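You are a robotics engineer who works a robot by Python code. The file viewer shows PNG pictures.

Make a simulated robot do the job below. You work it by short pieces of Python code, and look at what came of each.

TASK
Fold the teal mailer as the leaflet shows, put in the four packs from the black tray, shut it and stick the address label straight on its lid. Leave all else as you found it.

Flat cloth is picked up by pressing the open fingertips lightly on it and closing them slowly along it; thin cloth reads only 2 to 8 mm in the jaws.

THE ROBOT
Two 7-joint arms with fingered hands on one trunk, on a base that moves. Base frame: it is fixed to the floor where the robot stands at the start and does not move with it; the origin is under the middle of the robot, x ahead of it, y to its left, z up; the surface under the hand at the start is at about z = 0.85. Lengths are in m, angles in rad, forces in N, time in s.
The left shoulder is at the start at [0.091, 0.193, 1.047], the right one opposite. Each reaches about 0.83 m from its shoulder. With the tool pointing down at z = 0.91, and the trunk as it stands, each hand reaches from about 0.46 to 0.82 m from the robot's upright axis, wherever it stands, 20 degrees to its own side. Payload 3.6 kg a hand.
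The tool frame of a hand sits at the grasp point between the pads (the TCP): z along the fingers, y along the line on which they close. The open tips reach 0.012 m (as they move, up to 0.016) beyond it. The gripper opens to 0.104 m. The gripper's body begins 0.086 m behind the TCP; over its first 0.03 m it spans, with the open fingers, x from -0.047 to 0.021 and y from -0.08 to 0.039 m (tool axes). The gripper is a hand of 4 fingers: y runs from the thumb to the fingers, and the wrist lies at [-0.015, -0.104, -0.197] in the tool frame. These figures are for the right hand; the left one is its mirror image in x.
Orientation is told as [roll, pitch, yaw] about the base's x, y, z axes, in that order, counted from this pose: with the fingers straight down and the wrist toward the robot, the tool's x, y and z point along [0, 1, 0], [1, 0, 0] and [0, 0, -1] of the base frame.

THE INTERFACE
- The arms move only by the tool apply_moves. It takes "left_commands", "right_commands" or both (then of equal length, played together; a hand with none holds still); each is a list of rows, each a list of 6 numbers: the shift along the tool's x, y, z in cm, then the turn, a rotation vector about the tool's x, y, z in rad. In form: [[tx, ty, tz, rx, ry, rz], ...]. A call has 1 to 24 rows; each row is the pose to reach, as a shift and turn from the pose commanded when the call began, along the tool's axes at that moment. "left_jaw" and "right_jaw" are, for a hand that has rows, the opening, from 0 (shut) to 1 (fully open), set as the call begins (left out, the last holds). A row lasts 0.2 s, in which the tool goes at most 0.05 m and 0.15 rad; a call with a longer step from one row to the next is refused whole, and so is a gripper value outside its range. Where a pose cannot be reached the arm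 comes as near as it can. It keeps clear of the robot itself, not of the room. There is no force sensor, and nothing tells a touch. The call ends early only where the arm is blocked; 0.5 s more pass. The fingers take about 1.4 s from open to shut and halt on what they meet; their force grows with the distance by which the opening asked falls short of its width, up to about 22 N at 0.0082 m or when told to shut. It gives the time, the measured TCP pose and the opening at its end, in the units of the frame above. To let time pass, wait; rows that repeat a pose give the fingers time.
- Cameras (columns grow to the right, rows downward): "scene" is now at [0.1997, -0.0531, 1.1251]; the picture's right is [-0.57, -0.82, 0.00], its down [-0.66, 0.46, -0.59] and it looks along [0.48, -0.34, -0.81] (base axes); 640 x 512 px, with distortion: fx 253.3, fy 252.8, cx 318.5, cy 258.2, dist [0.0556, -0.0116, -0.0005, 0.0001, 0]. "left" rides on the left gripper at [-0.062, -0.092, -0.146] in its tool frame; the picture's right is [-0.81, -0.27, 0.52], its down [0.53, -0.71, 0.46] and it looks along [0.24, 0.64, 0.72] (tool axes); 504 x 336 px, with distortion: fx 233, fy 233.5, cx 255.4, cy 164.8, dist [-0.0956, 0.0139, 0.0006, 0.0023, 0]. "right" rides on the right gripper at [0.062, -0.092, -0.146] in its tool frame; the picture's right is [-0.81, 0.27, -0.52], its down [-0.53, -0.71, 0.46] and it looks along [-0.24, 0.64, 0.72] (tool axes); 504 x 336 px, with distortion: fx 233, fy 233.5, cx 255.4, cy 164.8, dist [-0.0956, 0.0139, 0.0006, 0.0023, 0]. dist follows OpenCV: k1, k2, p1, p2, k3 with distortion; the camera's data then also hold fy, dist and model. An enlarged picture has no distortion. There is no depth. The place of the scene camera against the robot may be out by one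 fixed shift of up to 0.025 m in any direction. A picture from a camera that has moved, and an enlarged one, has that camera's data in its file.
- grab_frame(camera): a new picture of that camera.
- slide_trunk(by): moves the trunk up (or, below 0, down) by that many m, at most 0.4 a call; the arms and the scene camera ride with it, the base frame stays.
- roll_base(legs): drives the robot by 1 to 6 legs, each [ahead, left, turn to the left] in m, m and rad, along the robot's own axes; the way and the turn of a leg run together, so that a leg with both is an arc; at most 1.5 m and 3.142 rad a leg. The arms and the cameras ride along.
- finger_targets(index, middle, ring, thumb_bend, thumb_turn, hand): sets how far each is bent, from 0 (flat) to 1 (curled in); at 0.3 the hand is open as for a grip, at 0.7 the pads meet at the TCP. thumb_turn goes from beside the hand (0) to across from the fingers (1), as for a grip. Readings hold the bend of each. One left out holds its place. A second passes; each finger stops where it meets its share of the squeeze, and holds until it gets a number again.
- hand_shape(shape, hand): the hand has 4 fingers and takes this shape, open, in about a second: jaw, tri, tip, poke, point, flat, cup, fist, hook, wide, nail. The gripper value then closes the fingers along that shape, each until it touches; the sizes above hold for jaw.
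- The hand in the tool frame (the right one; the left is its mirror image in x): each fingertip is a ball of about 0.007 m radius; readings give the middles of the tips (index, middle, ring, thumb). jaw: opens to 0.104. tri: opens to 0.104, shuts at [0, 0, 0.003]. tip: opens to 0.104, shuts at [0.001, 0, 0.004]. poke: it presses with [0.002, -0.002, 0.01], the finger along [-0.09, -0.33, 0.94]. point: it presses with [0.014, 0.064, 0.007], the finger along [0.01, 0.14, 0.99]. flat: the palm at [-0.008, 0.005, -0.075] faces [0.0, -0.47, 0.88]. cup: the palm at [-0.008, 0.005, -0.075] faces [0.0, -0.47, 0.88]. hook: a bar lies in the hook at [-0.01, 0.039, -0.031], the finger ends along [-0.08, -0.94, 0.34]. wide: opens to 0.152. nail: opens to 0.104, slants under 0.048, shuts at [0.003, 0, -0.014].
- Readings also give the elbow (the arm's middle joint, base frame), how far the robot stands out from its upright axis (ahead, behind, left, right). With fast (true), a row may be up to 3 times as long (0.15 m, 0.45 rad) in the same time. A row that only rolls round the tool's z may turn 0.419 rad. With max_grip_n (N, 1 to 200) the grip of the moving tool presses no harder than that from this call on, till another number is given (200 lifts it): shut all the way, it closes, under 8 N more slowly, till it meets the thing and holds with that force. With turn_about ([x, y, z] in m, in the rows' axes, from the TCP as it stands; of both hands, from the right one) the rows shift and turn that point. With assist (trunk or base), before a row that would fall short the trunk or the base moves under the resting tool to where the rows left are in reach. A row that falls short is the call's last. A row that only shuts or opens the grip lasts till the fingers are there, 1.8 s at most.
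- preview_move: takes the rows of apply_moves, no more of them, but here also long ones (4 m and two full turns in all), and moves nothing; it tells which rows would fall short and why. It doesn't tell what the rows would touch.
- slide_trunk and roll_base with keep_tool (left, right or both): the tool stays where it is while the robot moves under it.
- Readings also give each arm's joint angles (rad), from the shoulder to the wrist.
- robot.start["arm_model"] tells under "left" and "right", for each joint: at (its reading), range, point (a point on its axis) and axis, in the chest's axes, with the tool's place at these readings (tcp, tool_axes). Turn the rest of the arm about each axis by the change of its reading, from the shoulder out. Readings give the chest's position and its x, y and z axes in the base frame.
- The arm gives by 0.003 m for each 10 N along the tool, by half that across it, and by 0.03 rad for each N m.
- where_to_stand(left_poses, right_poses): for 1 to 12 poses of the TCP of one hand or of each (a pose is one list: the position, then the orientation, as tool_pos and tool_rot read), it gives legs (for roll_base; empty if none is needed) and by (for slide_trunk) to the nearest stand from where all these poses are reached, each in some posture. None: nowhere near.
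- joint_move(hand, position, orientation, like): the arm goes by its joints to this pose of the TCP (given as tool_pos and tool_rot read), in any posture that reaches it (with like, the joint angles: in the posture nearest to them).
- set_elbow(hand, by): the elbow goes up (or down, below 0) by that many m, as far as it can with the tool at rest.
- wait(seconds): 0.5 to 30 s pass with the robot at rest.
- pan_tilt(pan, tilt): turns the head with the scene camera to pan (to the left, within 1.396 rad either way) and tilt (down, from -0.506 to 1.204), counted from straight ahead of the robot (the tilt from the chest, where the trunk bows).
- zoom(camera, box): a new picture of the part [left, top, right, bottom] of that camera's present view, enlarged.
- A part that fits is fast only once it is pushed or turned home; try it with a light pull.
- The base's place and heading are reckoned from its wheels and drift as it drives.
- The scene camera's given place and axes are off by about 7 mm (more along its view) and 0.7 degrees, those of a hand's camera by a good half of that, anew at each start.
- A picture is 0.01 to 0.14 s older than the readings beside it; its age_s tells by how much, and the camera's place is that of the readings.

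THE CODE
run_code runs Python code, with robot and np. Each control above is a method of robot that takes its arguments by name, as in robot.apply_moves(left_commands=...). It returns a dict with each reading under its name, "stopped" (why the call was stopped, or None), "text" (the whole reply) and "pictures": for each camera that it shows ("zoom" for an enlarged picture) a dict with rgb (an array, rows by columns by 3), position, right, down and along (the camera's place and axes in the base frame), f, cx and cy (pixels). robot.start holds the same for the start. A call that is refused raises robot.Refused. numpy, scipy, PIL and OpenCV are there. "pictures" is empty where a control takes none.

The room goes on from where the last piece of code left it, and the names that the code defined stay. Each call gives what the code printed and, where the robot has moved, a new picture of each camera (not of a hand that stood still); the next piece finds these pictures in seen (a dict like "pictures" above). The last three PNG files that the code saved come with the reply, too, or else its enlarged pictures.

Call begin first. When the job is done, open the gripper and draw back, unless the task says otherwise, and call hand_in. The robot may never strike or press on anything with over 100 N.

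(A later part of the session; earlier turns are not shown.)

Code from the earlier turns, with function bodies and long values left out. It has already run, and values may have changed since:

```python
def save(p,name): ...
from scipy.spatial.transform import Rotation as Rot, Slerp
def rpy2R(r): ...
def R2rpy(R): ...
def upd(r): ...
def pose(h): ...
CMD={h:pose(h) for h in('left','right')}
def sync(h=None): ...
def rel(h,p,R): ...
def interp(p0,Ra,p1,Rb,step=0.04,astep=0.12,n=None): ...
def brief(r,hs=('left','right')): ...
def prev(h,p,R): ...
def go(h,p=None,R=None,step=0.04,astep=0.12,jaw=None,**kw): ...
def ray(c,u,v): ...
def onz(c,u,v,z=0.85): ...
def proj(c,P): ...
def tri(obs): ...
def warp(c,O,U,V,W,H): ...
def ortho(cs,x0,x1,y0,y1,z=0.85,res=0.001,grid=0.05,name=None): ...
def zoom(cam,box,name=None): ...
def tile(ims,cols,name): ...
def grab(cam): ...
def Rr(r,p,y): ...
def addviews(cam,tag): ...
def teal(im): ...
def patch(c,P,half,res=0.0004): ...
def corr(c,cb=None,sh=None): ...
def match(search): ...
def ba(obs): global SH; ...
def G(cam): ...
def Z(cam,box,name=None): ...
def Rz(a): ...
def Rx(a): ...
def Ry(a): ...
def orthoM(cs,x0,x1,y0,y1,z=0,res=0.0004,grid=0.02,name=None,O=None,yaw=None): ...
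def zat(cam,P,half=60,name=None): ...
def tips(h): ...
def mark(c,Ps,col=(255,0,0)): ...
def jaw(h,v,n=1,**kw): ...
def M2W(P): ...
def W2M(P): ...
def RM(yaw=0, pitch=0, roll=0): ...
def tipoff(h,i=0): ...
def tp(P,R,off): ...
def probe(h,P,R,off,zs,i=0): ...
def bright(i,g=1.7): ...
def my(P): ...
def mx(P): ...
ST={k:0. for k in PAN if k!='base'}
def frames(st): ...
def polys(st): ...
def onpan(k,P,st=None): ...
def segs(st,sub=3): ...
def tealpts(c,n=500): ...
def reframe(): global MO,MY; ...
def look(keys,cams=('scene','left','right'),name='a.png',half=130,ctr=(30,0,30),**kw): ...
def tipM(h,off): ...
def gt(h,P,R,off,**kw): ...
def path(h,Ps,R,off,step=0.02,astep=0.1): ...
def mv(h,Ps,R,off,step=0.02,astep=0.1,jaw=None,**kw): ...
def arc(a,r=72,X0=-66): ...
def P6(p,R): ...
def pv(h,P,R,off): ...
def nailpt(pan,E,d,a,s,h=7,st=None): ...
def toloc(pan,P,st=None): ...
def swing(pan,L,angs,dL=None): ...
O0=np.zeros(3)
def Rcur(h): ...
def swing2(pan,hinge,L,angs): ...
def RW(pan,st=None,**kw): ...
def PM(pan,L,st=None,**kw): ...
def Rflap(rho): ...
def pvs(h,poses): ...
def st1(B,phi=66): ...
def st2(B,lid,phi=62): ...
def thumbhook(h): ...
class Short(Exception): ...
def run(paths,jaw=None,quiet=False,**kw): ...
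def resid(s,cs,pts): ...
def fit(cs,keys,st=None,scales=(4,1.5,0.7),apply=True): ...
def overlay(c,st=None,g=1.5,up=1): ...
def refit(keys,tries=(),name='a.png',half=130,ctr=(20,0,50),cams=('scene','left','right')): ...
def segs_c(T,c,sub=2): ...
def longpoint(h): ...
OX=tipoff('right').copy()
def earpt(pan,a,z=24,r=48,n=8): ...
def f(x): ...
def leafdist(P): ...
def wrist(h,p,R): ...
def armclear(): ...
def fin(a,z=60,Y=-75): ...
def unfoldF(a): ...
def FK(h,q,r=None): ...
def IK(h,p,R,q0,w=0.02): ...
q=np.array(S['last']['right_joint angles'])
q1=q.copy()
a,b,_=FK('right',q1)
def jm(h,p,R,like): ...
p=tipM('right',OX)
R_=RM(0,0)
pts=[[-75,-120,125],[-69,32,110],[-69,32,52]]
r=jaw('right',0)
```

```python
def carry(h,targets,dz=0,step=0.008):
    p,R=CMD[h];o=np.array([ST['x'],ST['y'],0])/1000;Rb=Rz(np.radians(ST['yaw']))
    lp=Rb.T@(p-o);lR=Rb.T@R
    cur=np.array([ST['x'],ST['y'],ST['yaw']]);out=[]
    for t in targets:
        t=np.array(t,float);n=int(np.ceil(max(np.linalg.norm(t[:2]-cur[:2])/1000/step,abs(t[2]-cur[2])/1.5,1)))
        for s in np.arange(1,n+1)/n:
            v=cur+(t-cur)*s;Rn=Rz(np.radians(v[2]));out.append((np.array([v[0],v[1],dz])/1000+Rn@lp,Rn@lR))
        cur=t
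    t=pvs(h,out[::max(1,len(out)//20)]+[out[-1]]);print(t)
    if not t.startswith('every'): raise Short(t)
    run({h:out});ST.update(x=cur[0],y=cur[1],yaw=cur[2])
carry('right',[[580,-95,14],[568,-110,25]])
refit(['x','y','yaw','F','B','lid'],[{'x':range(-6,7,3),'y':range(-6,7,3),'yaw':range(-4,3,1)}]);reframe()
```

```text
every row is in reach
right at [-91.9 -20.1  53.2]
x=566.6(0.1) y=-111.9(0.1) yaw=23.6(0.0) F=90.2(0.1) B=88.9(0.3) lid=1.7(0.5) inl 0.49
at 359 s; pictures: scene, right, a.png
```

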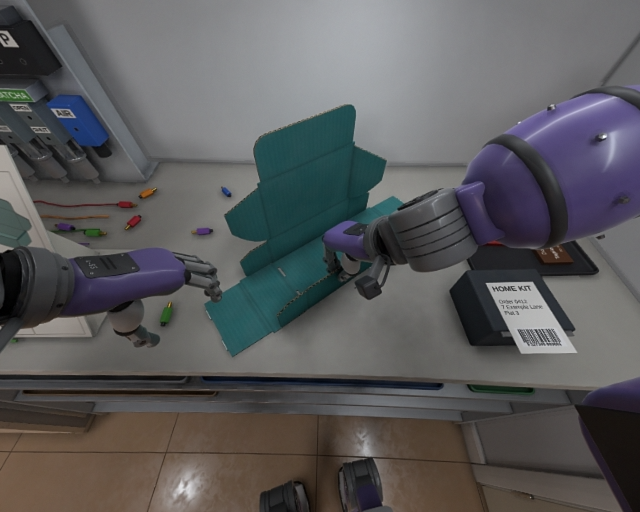

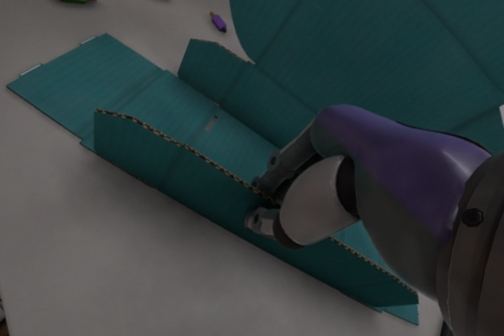

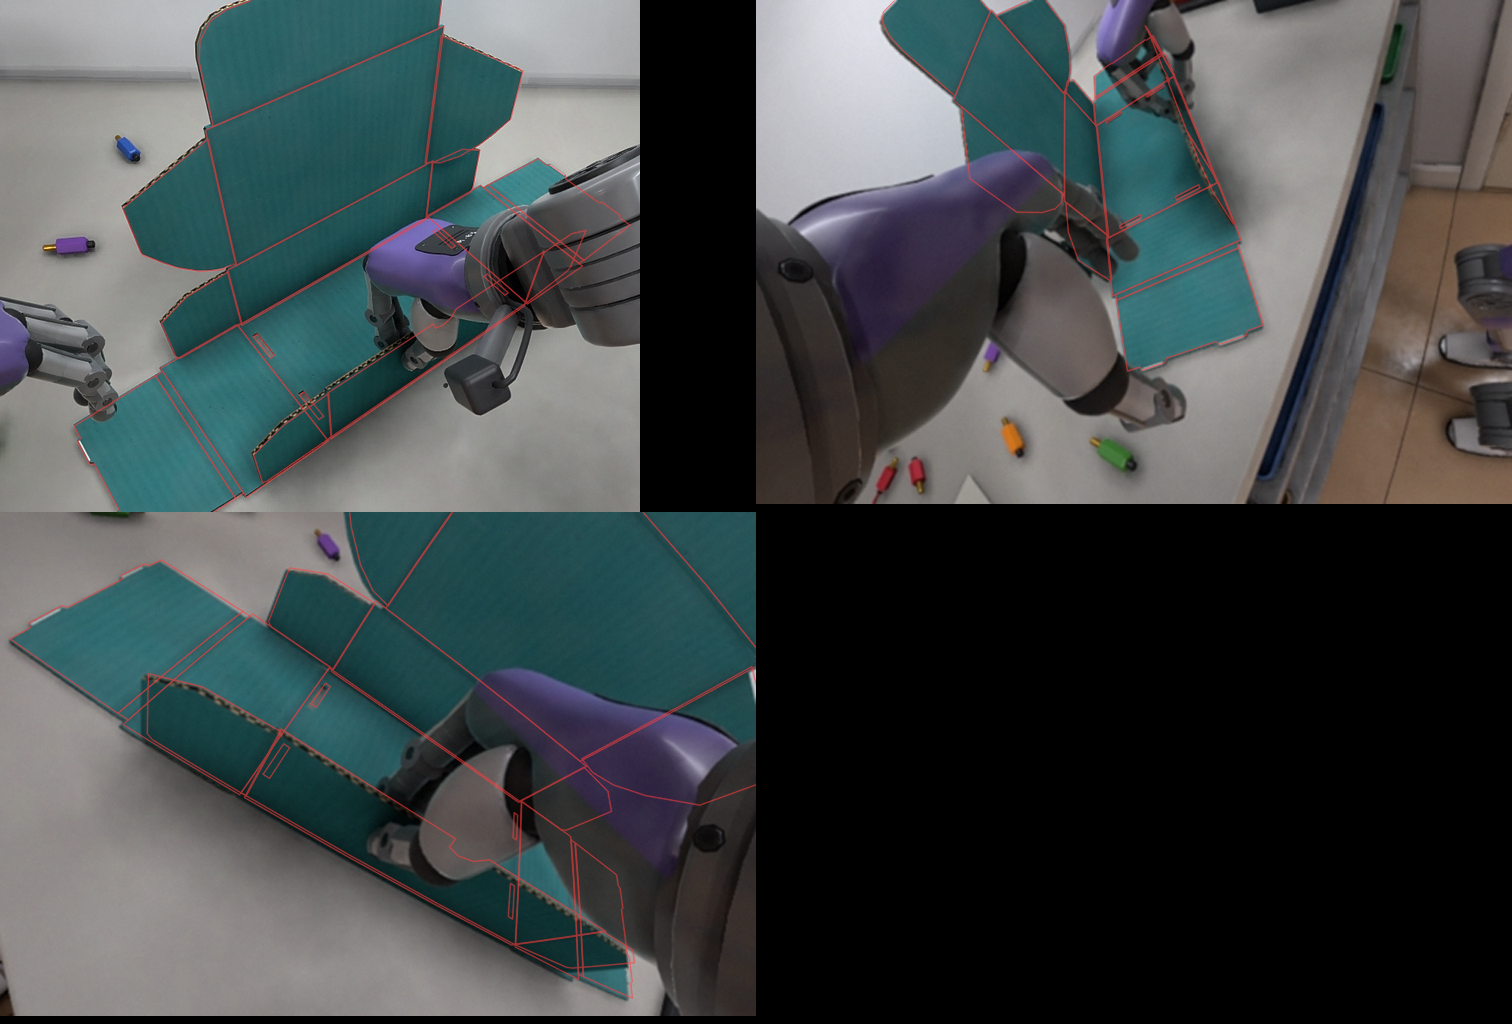

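```python
p=tipM('right',O0);mv('right',[p+[0,0,-2.5],p+[-1.5,0,-2.5]],Rcur('right'),O0)
longpoint('left');OXL=tipoff('left').copy()
Re=RM(-1.55,0)
fl=[earpt('eFL',a) for a in np.arange(-10,136,10.)]
print(pvs('left',[tp(P,Re,OXL) for P in [[-90,165,90]]+fl]))
mv('left',[[-90,165,100],[-88,155,24]],Re,OXL,step=0.02)
mv('left',fl[:6],Re,OXL,step=0.008)
ST['eFL']=38
refit(['x','y','yaw','F','eFL'],[{'eFL':range(-32,9,4)}],half=90,ctr=(-20,90,40));reframe()
```

```text
right pt [-63.6  30.5  52.9] aim [-65.2  30.7  49.5] aerr 0.010 t 359.4
[[-0.012, 0.0959, -0.024], [0.0089, -0.0071, -0.0567], [0.0248, -0.0097, -0.063], [-0.0181, 0.0315, -0.0255]] [0.0, 1.0, 1.0, 1.0, 0.87]
left hand would fall short: row 1 (row 1: joint 4 at its end (1 is at the shoulder); short by 0.042 m and 0.07 rad; another posture of the arm reaches the last pose; with assist the robot looks for a place from which the rows are in reach)
NOTE ['left hand out of reach, approached as far as the arm can: row 3 (row 3: joint 4 at its end (1 is at the shoulder); short by 0.014 m and 0.017 rad)']
left pos [0.4199 0.1171 0.9524] rot [-0.004  0.005 -1.05 ] gap 0.0508 elbow [0.2758, 0.4801, 1.207] q [2.035, 1.236, -1.89, 2.512, 1.147, -0.777, 0.34]
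Traceback (most recent call last):
  File "code74", line 7, in <module>
    mv('left',[[-90,165,100],[-88,155,24]],Re,OXL,step=0.02)
    ~~^^^^^^^^^^^^^^^^^^^^^^^^^^^^^^^^^^^^^^^^^^^^^^^^^^^^^^
  File "code23", line 18, in mv
    r=run({h:path(h,Ps,R,off,step,astep)},jaw=jaw,quiet=True,**kw)
  File "code50", line 21, in run
    raise Short(str(r['stopped']))
Short: None
at 364 s; pictures: scene, left
```

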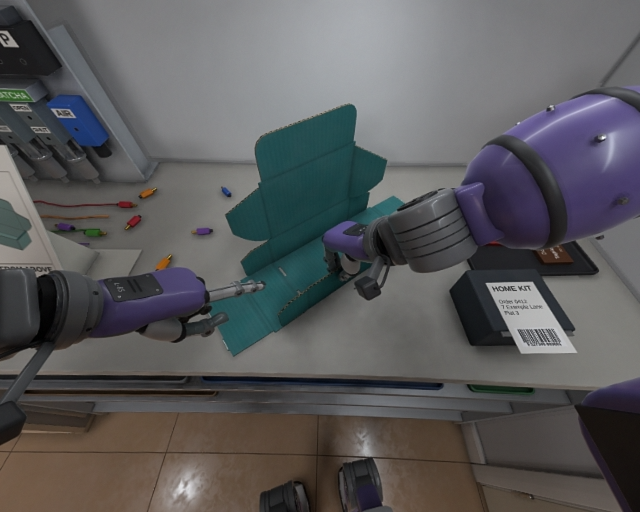

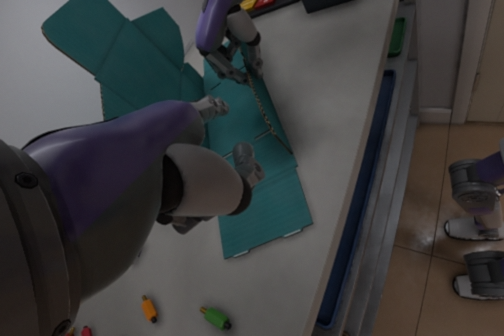

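```python
def check(h,ps):
    idx=np.unique(np.linspace(0,len(ps)-1,min(len(ps),24)).round().astype(int))
    t=pvs(h,[ps[i] for i in idx])
    if not t.startswith('every'): raise Short('preview %d rows: '%len(idx)+t)
def mv(h,Ps,R,off,step=0.02,astep=0.1,jaw=None,nocheck=False,**kw):
    ps=path(h,Ps,R,off,step,astep)
    if len(ps)>1 and not nocheck: check(h,ps)
    r=run({h:ps},jaw=jaw,quiet=True,**kw)
    p,Rm=pose(h);print(h,'pt',W2M(p+Rm@off).round(1),'aim',np.round(Ps[-1],1),'aerr %.3f'%np.linalg.norm(Rot.from_matrix(Rm.T@CMD[h][1]).as_rotvec()),'t',r['time_s'])
    return r
print(tipM('left',OXL))
Re=RM(-1.65,0)
mv('left',[[-45,205,75],[-70,195,45],[-88,185,28],[-88,155,24]],Re,OXL,step=0.02)
mv('left',fl[:6],Re,OXL,step=0.008)
ST['eFL']=38
refit(['x','y','yaw','F','eFL'],[{'eFL':range(-32,9,4)}],half=90,ctr=(-20,90,40));reframe()
```

```text
[-44.1551 171.8255 125.4528]
left pt [-87.5 154.7  24.3] aim [-88 155  24] aerr 0.004 t 366.5
left pt [-42.4 146.8  22.8] aim [-41.2 146.4  23.7] aerr 0.006 t 369.2
x=566.4(0.1) y=-115.5(0.1) yaw=23.6(0.0) F=93.1(0.2) eFL=38.8(0.4) inl 0.38
at 369 s; pictures: scene, left, a.png
```

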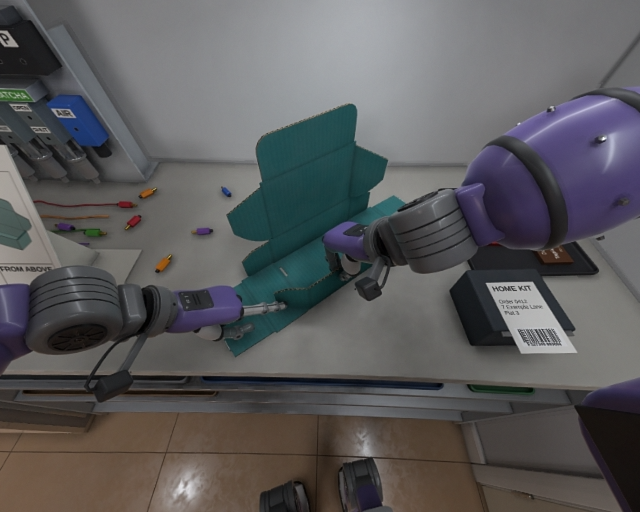

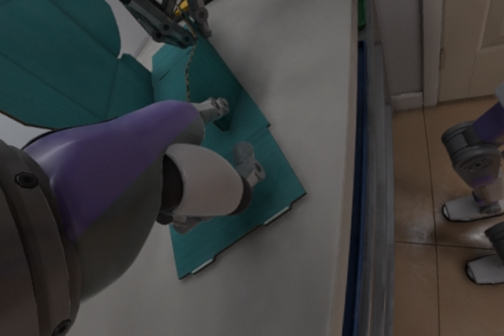

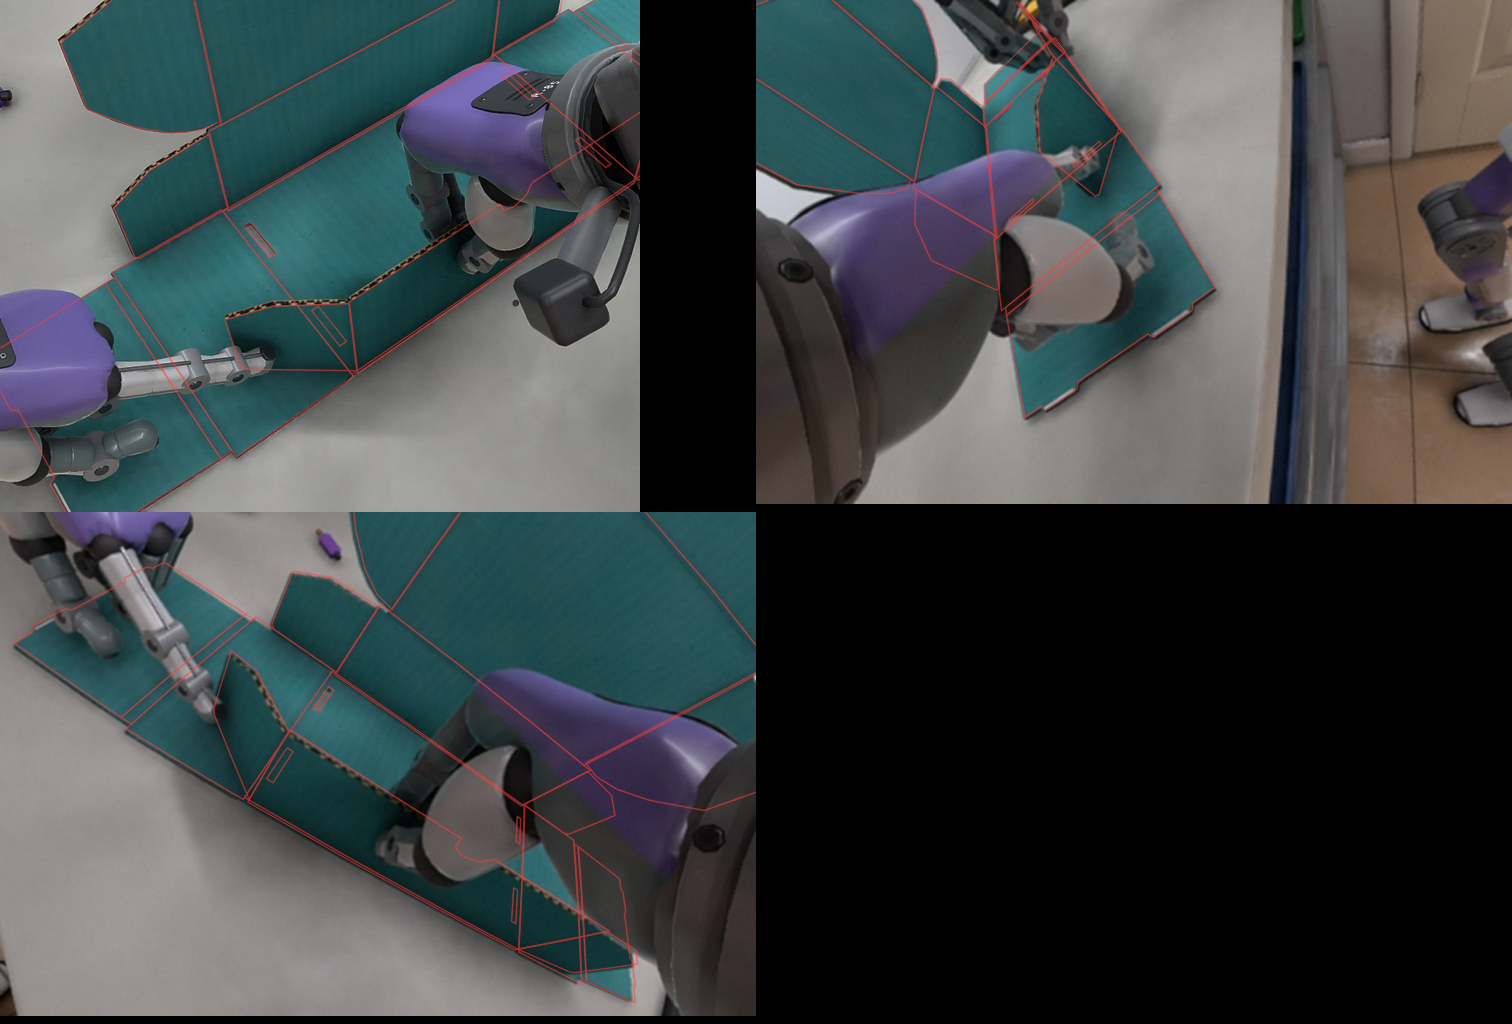

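```python
p=tipM('right',O0);print(p);mv('right',[p+[-4,0,0]],Rcur('right'),O0)
refit(['x','y','yaw','F','eFL'],name=None,half=90,ctr=(-20,90,40));reframe()
mv('left',[earpt('eFL',a) for a in (50,60,70,80,90)],Re,OXL,step=0.008)
ST['eFL']=88
refit(['x','y','yaw','F','eFL'],[{'eFL':range(-32,9,4)}],half=90,ctr=(-20,90,40));reframe()
```

```text
[-63.616   33.9949  49.5   ]
right pt [-65.3  34.4  52.7] aim [-67.6  34.   49.5] aerr 0.010 t 370.0
x=566.6(0.1) y=-115.2(0.1) yaw=23.4(0.0) F=90.6(0.2) eFL=44.7(0.4) inl 0.45
left pt [-18.4 111.6  24. ] aim [-17.8 112.5  23.4] aerr 0.005 t 372.7
x=566.9(0.1) y=-116.5(0.1) yaw=23.3(0.0) F=90.5(0.2) eFL=60.9(0.6) inl 0.41
at 373 s; pictures: scene, right, left, a.png
```

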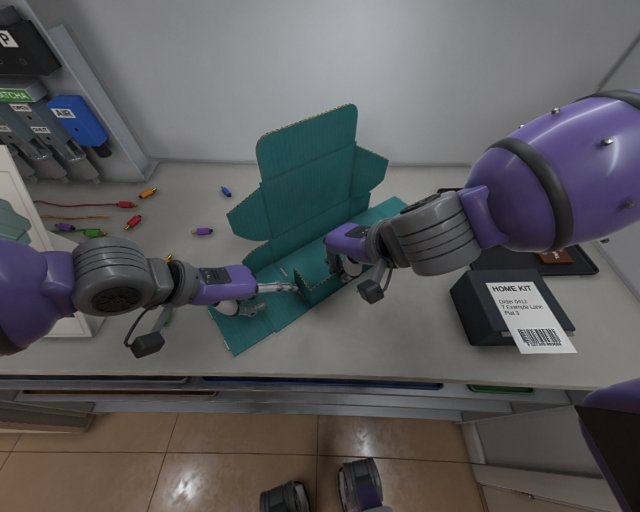

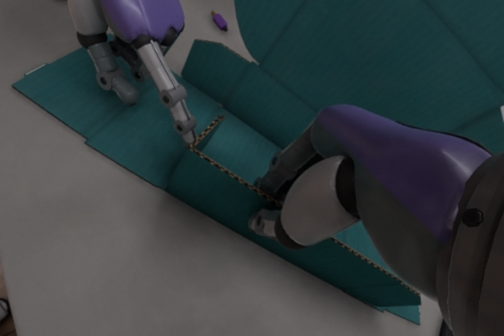

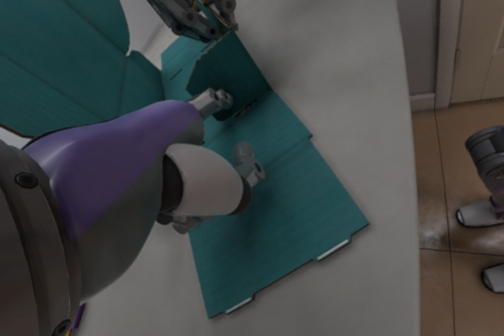

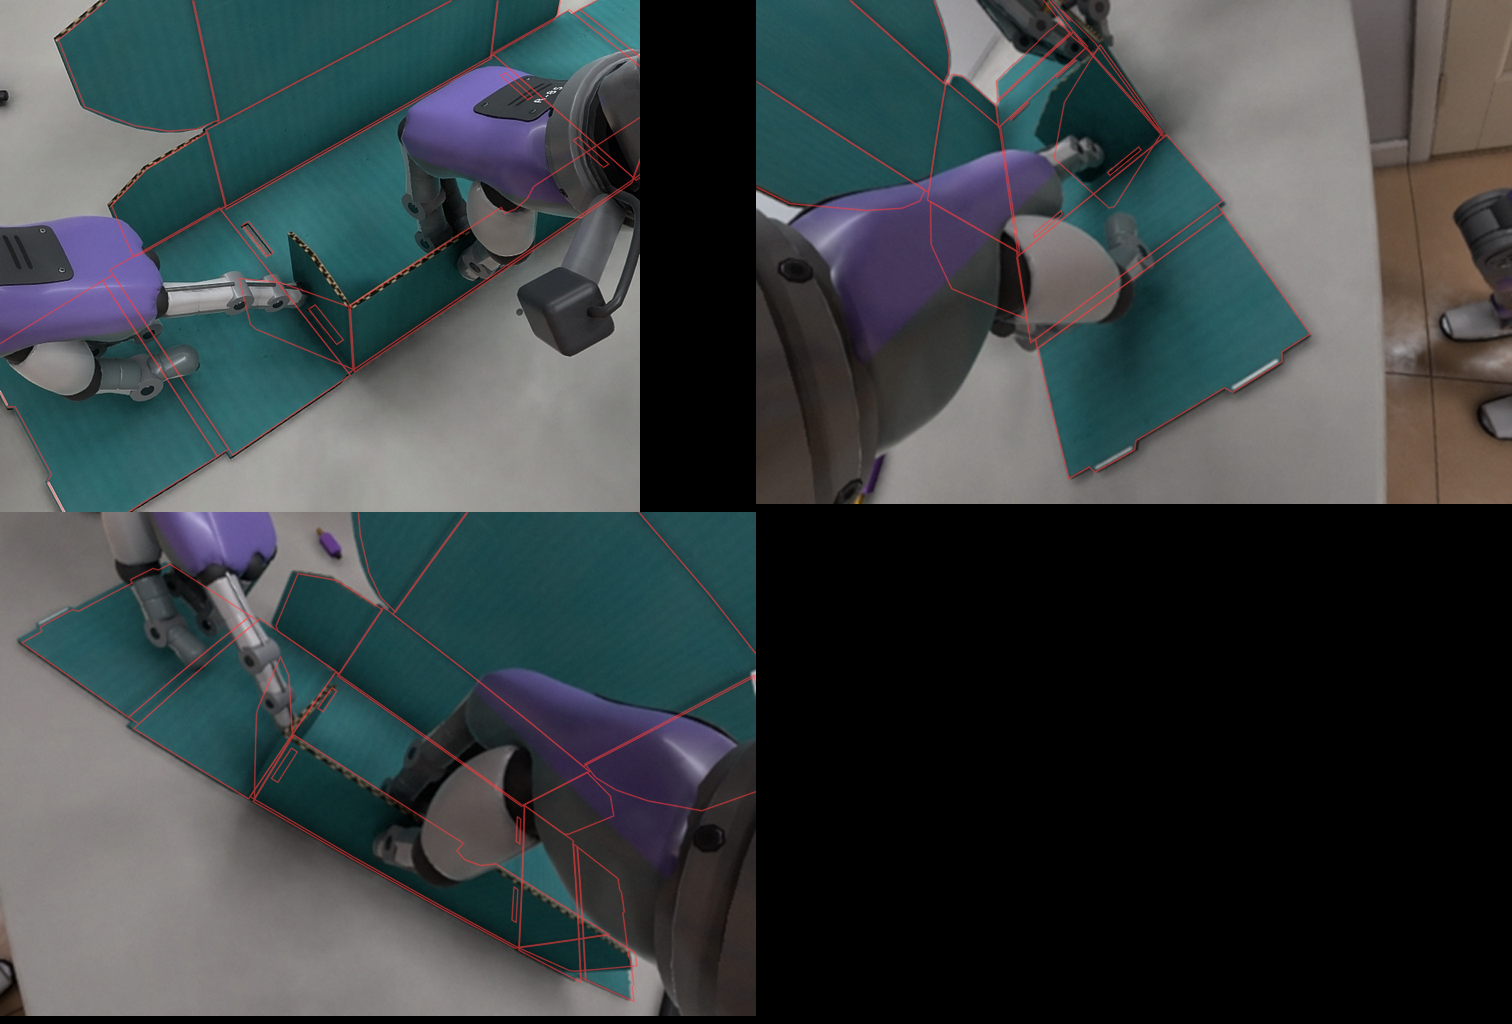

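```python
mv('left',[earpt('eFL',a) for a in (100,110,120,128)],Re,OXL,step=0.008)
ST['eFL']=130
refit(['x','y','yaw','F','eFL'],[{'eFL':range(-8,9,4)}],half=70,ctr=(-20,90,40),name='b.png');reframe()
mv('left',[earpt('eFL',a) for a in (115,100,85,70)]+[[-15,165,28]],Re,OXL,step=0.012)
ST['eFL']=92
refit(['x','y','yaw','F','eFL'],[{'eFL':range(-8,9,4)}],half=70,ctr=(-20,90,40));reframe()
```

```text
left pt [-22.   79.6  24.5] aim [-23.   81.3  23.5] aerr 0.003 t 374.9
x=562.7(0.1) y=-112.8(0.1) yaw=24.6(0.0) F=92.2(0.2) eFL=127.4(0.4) inl 0.36
left pt [-15.4 164.7  28.6] aim [-15 165  28] aerr 0.005 t 378.8
x=562.2(0.1) y=-112.4(0.1) yaw=25.1(0.0) F=91.1(0.2) eFL=95.8(0.6) inl 0.48
at 379 s; pictures: scene, left, b.png, a.png
```

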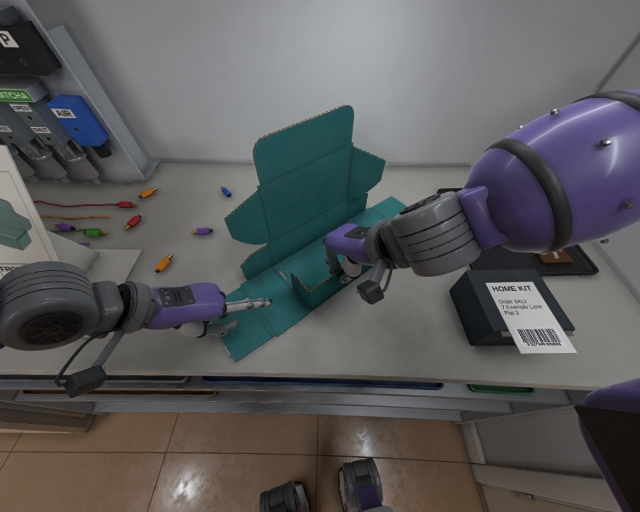

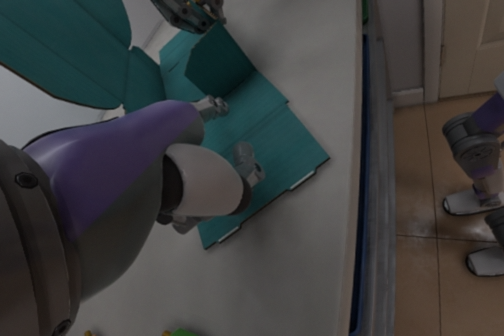

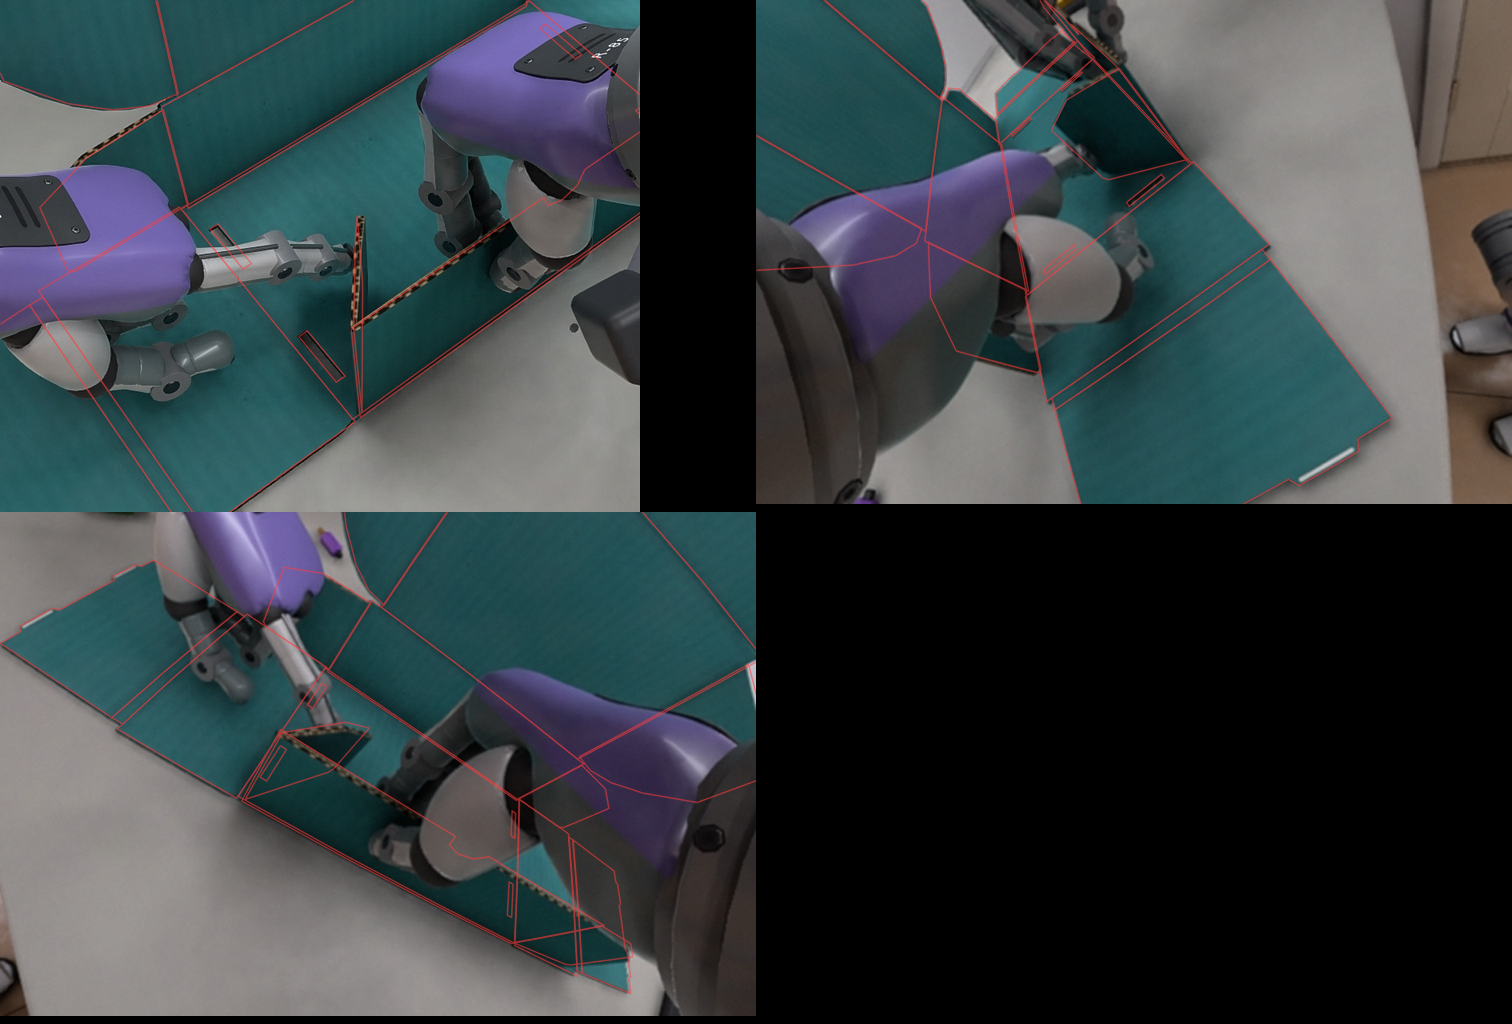

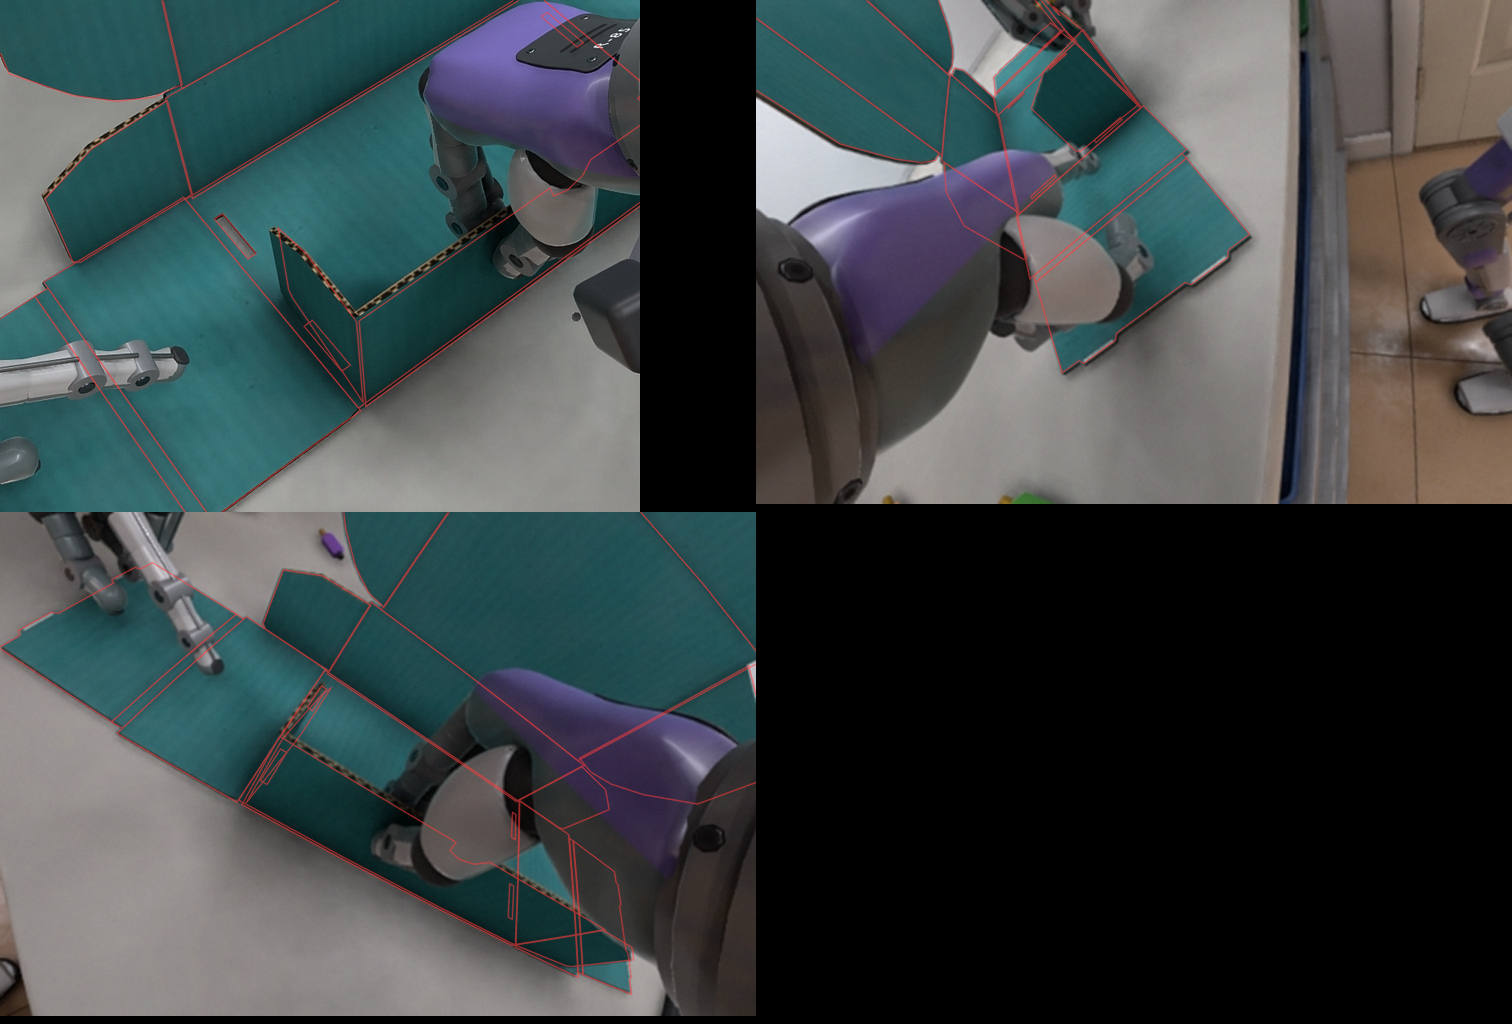

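```python
p=tipM('right',O0);mv('right',[p+[2,0,2.5]],Rcur('right'),O0)
r=jaw('right',0.35)
mv('right',[p+[2,0,50],[-40,0,115]],[Rcur('right'),RM(0.6,0)],O0)
r=upd(robot.hand_shape(shape='jaw',hand='right'));r=jaw('right',0.7)
refit(['x','y','yaw','F','B','lid'],name=None);reframe()
RHr=RM(1.0,0)
mv('right',[[-12,-8,110],[-12,-8,18]],RHr,O0)
for X0 in (-12,-6,-2,2):
    mv('right',[[X0,-8,18]],RHr,O0)
    refit(['x','y','yaw','B','lid'],name='a.png')
    if ST['B']+ST['lid']<87.5: break
```

```text
right pt [-62.   32.5  52.5] aim [-62.2  31.   52. ] aerr 0.009 t 379.5
right pt [-39.7  -0.2 115.3] aim [-40   0 115] aerr 0.007 t 383.6
x=562.6(0.2) y=-112.4(0.1) yaw=24.5(0.0) F=92.6(0.2) B=88.9(0.2) lid=1.1(0.5) inl 0.48
right pt [-12.1  -8.6  18.2] aim [-12  -8  18] aerr 0.009 t 388.7
right pt [-12.6  -8.5  18.2] aim [-12  -8  18] aerr 0.009 t 388.9
x=563.0(0.1) y=-112.3(0.1) yaw=24.6(0.0) B=89.6(0.3) lid=-0.5(0.5) inl 0.38
right pt [-7.8 -6.  18.4] aim [-6 -8 18] aerr 0.009 t 389.5
x=562.8(0.1) y=-112.5(0.1) yaw=24.5(0.0) B=89.0(0.2) lid=0.3(0.4) inl 0.40
right pt [-2.8 -7.6 20.4] aim [-2 -8 18] aerr 0.009 t 390.0
x=562.9(0.1) y=-112.3(0.1) yaw=24.6(0.0) B=89.5(0.3) lid=-0.3(0.5) inl 0.37
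right pt [ 3.8 -7.4 19.9] aim [ 2 -8 18] aerr 0.008 t 390.6
x=561.9(0.1) y=-112.7(0.2) yaw=24.3(0.0) B=89.1(0.3) lid=0.0(0.6) inl 0.35
at 391 s; pictures: scene, right, a.png
```

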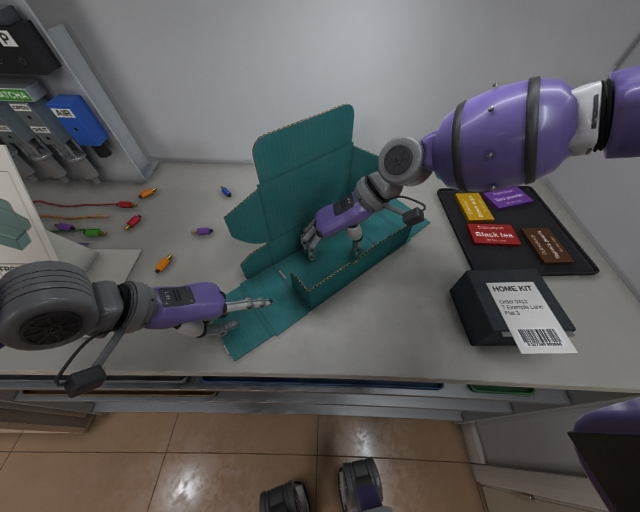

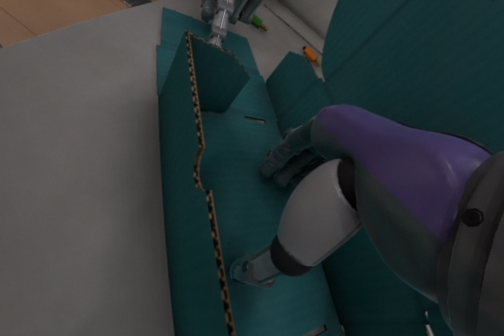

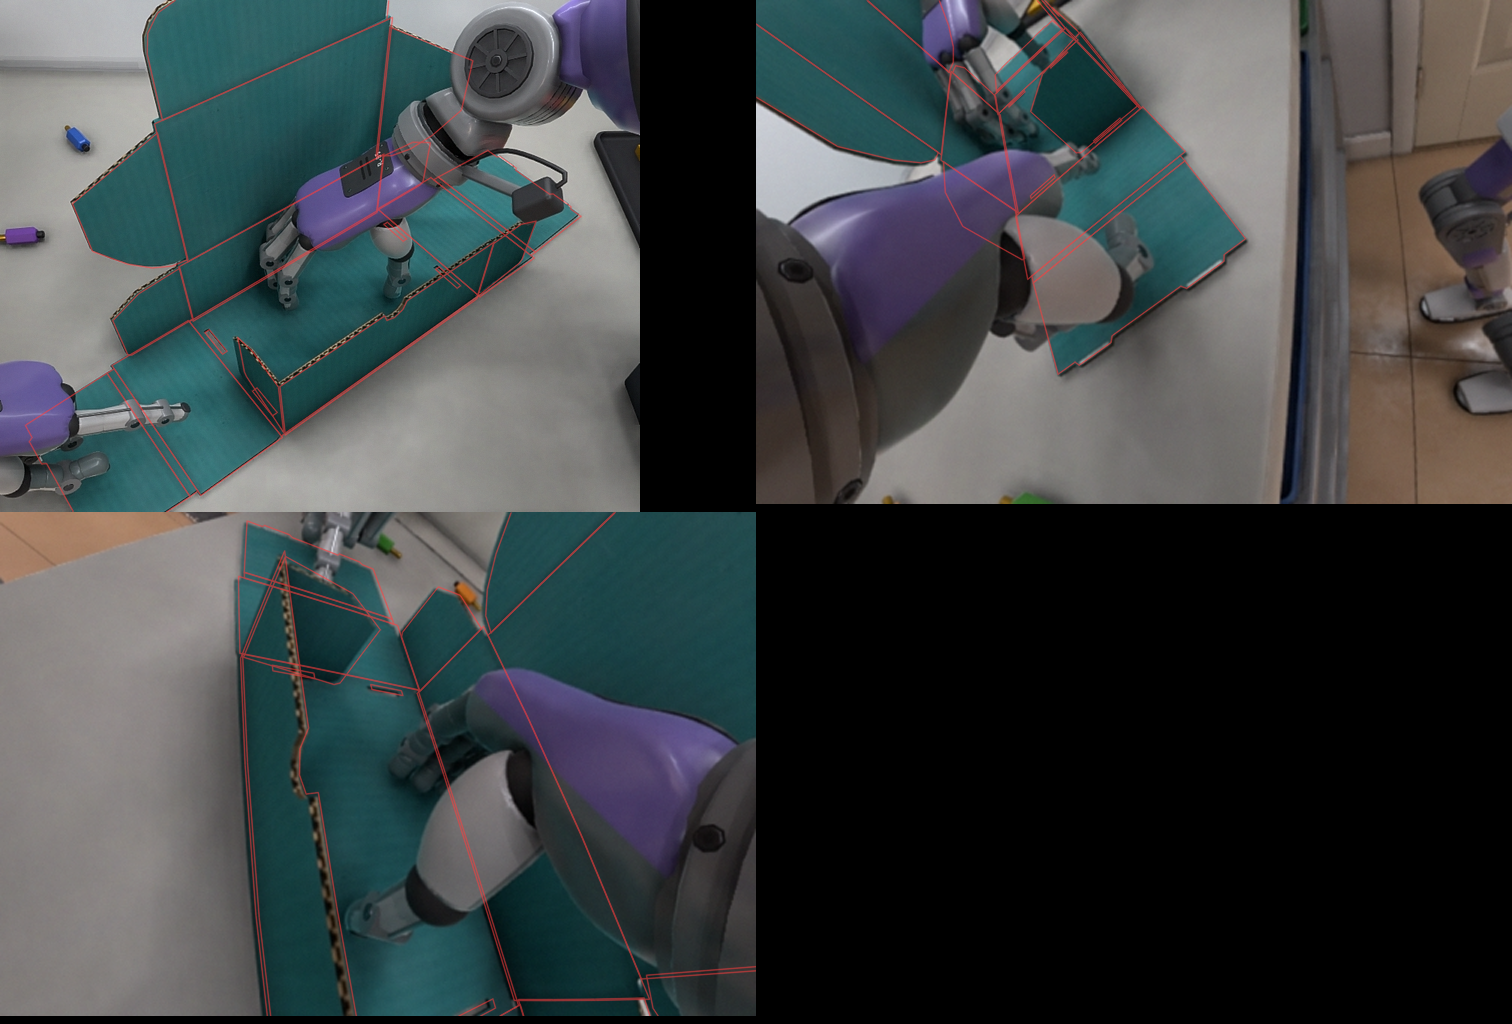

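```python
x0,y0=ST['x'],ST['y']
for X0 in (5,8,11,14):
    mv('right',[[X0,-8,17]],RHr,O0)
    refit(['x','y','yaw','B','lid'],name='a.png')
    sh=W2M([ST['x']/1000,ST['y']/1000,0.85])[0]
    if ST['B']+ST['lid']<87.5 or sh>1.5: break
zat('left',M2W([60,30,50]),45,'b.png');
```

```text
right pt [ 6.  -6.8 17.2] aim [ 5 -8 17] aerr 0.008 t 391.1
x=563.0(0.1) y=-112.2(0.2) yaw=24.6(0.0) B=89.7(0.3) lid=-0.6(0.5) inl 0.36
right pt [ 8.  -7.1 17.5] aim [ 8 -8 17] aerr 0.009 t 391.6
x=562.4(0.1) y=-112.3(0.1) yaw=24.4(0.0) B=87.2(0.3) lid=-0.0(0.6) inl 0.38
at 392 s; pictures: scene, right, a.png, b.png
```

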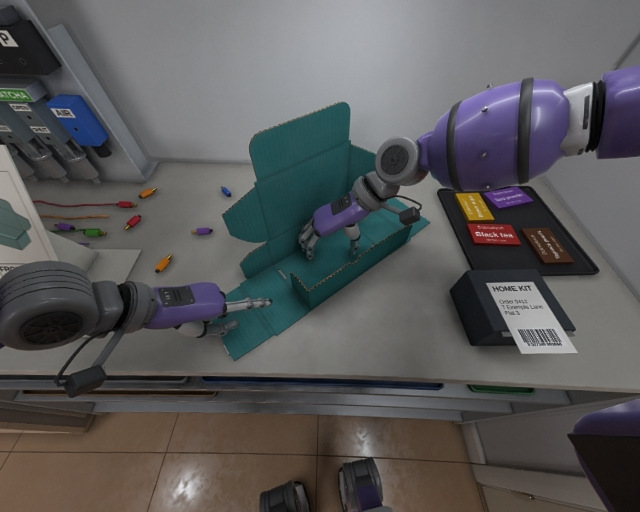

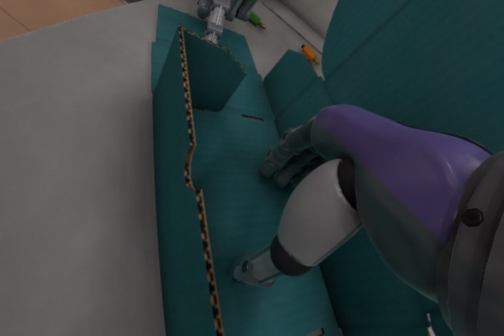

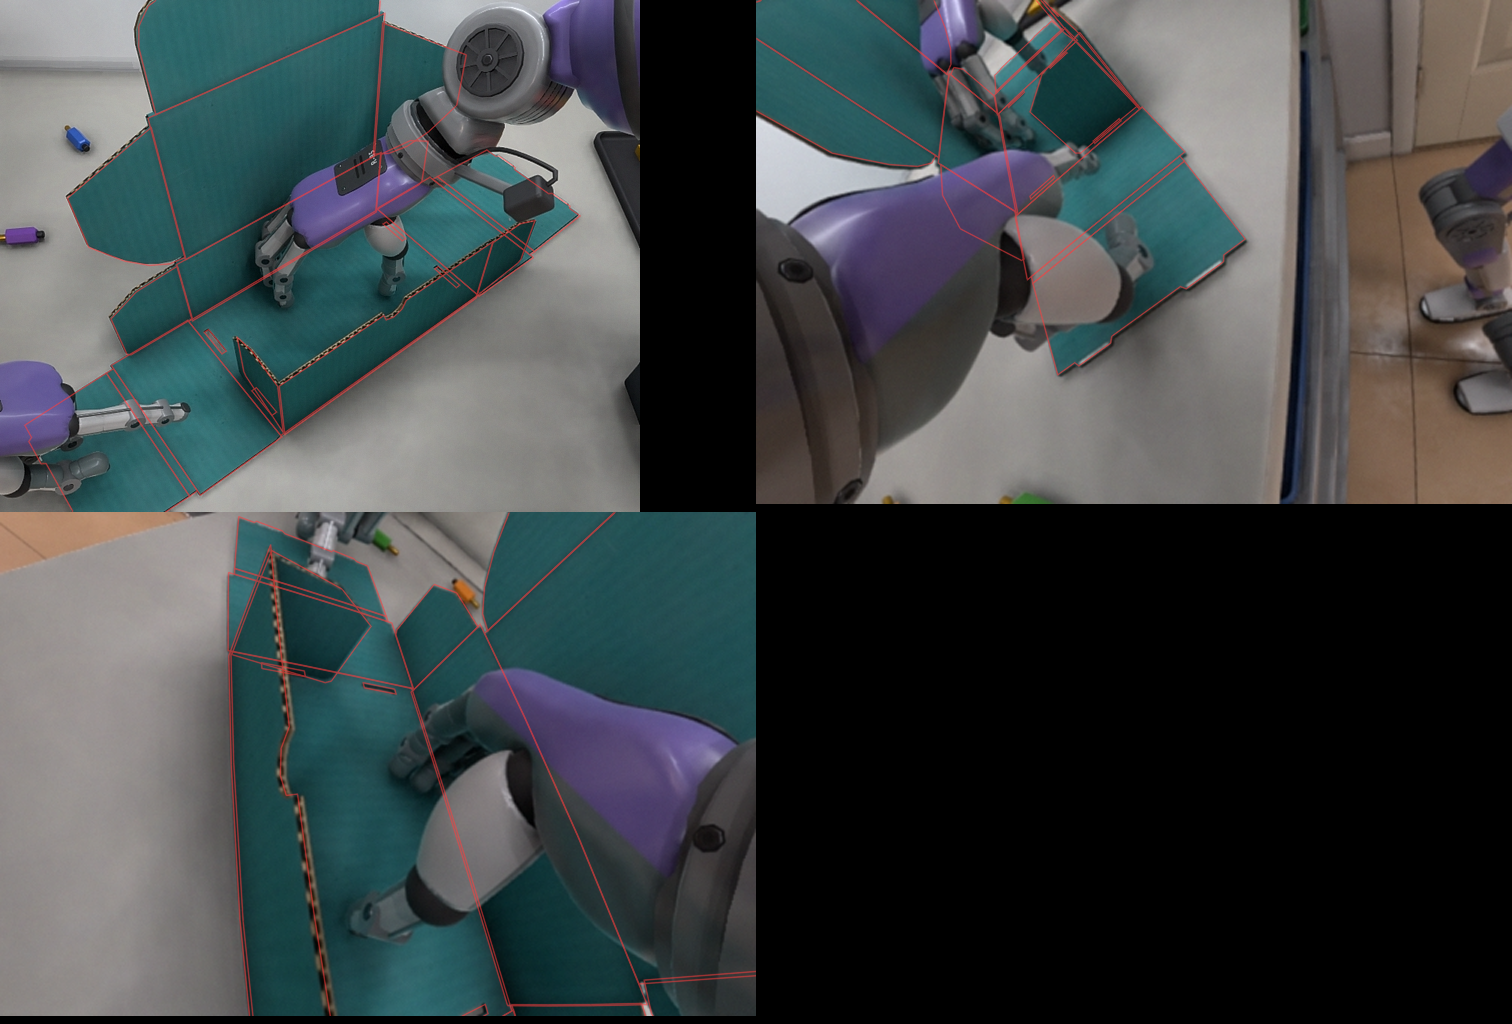

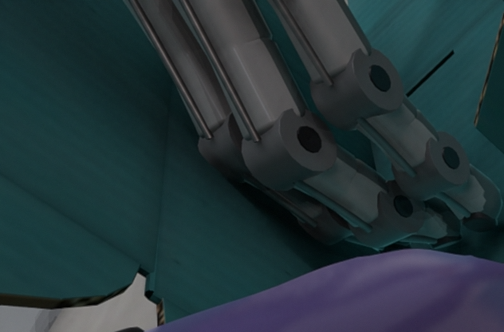

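```python
RHr=RM(1.0,0.03)
mv('right',[[8,-8,7]],RHr,O0,step=0.005)
refit(['x','y','yaw','B','lid'],name=None);reframe()
Re=RM(-1.45,0)
mv('left',[[-5,188,30],[86,188,28],[86,154,20]],Re,OXL,step=0.02);armclear()
mv('left',[earpt('eBL',a,z=20) for a in range(-10,45,10)],Re,OXL,step=0.008)
ST['eBL']=40
refit(['x','y','yaw','B','lid','eBL'],[{'eBL':range(-16,9,4)}],half=110,ctr=(40,70,60));reframe()
```

```text
right pt [ 9.4 -5.1 14.4] aim [ 8 -8  7] aerr 0.024 t 392.7
x=563.4(0.1) y=-112.0(0.1) yaw=24.7(0.0) B=86.1(0.3) lid=-0.6(0.5) inl 0.37
left pt [ 86.  154.   19.1] aim [ 86 154  20] aerr 0.002 t 395.9
left forearm axis to leaflet 0.115 wrist [0.495 0.249 1.042] elbow [0.3303 0.4456 1.1734] | right elbow [0.3925, -0.388, 1.2066]
left pt [ 42.7 144.9  21.6] aim [ 42.7 146.4  21.5] aerr 0.002 t 398.8
x=563.7(0.1) y=-110.3(0.1) yaw=24.5(0.0) B=85.5(0.3) lid=1.3(0.5) eBL=44.3(0.4) inl 0.36
at 399 s; pictures: scene, left, a.png
```

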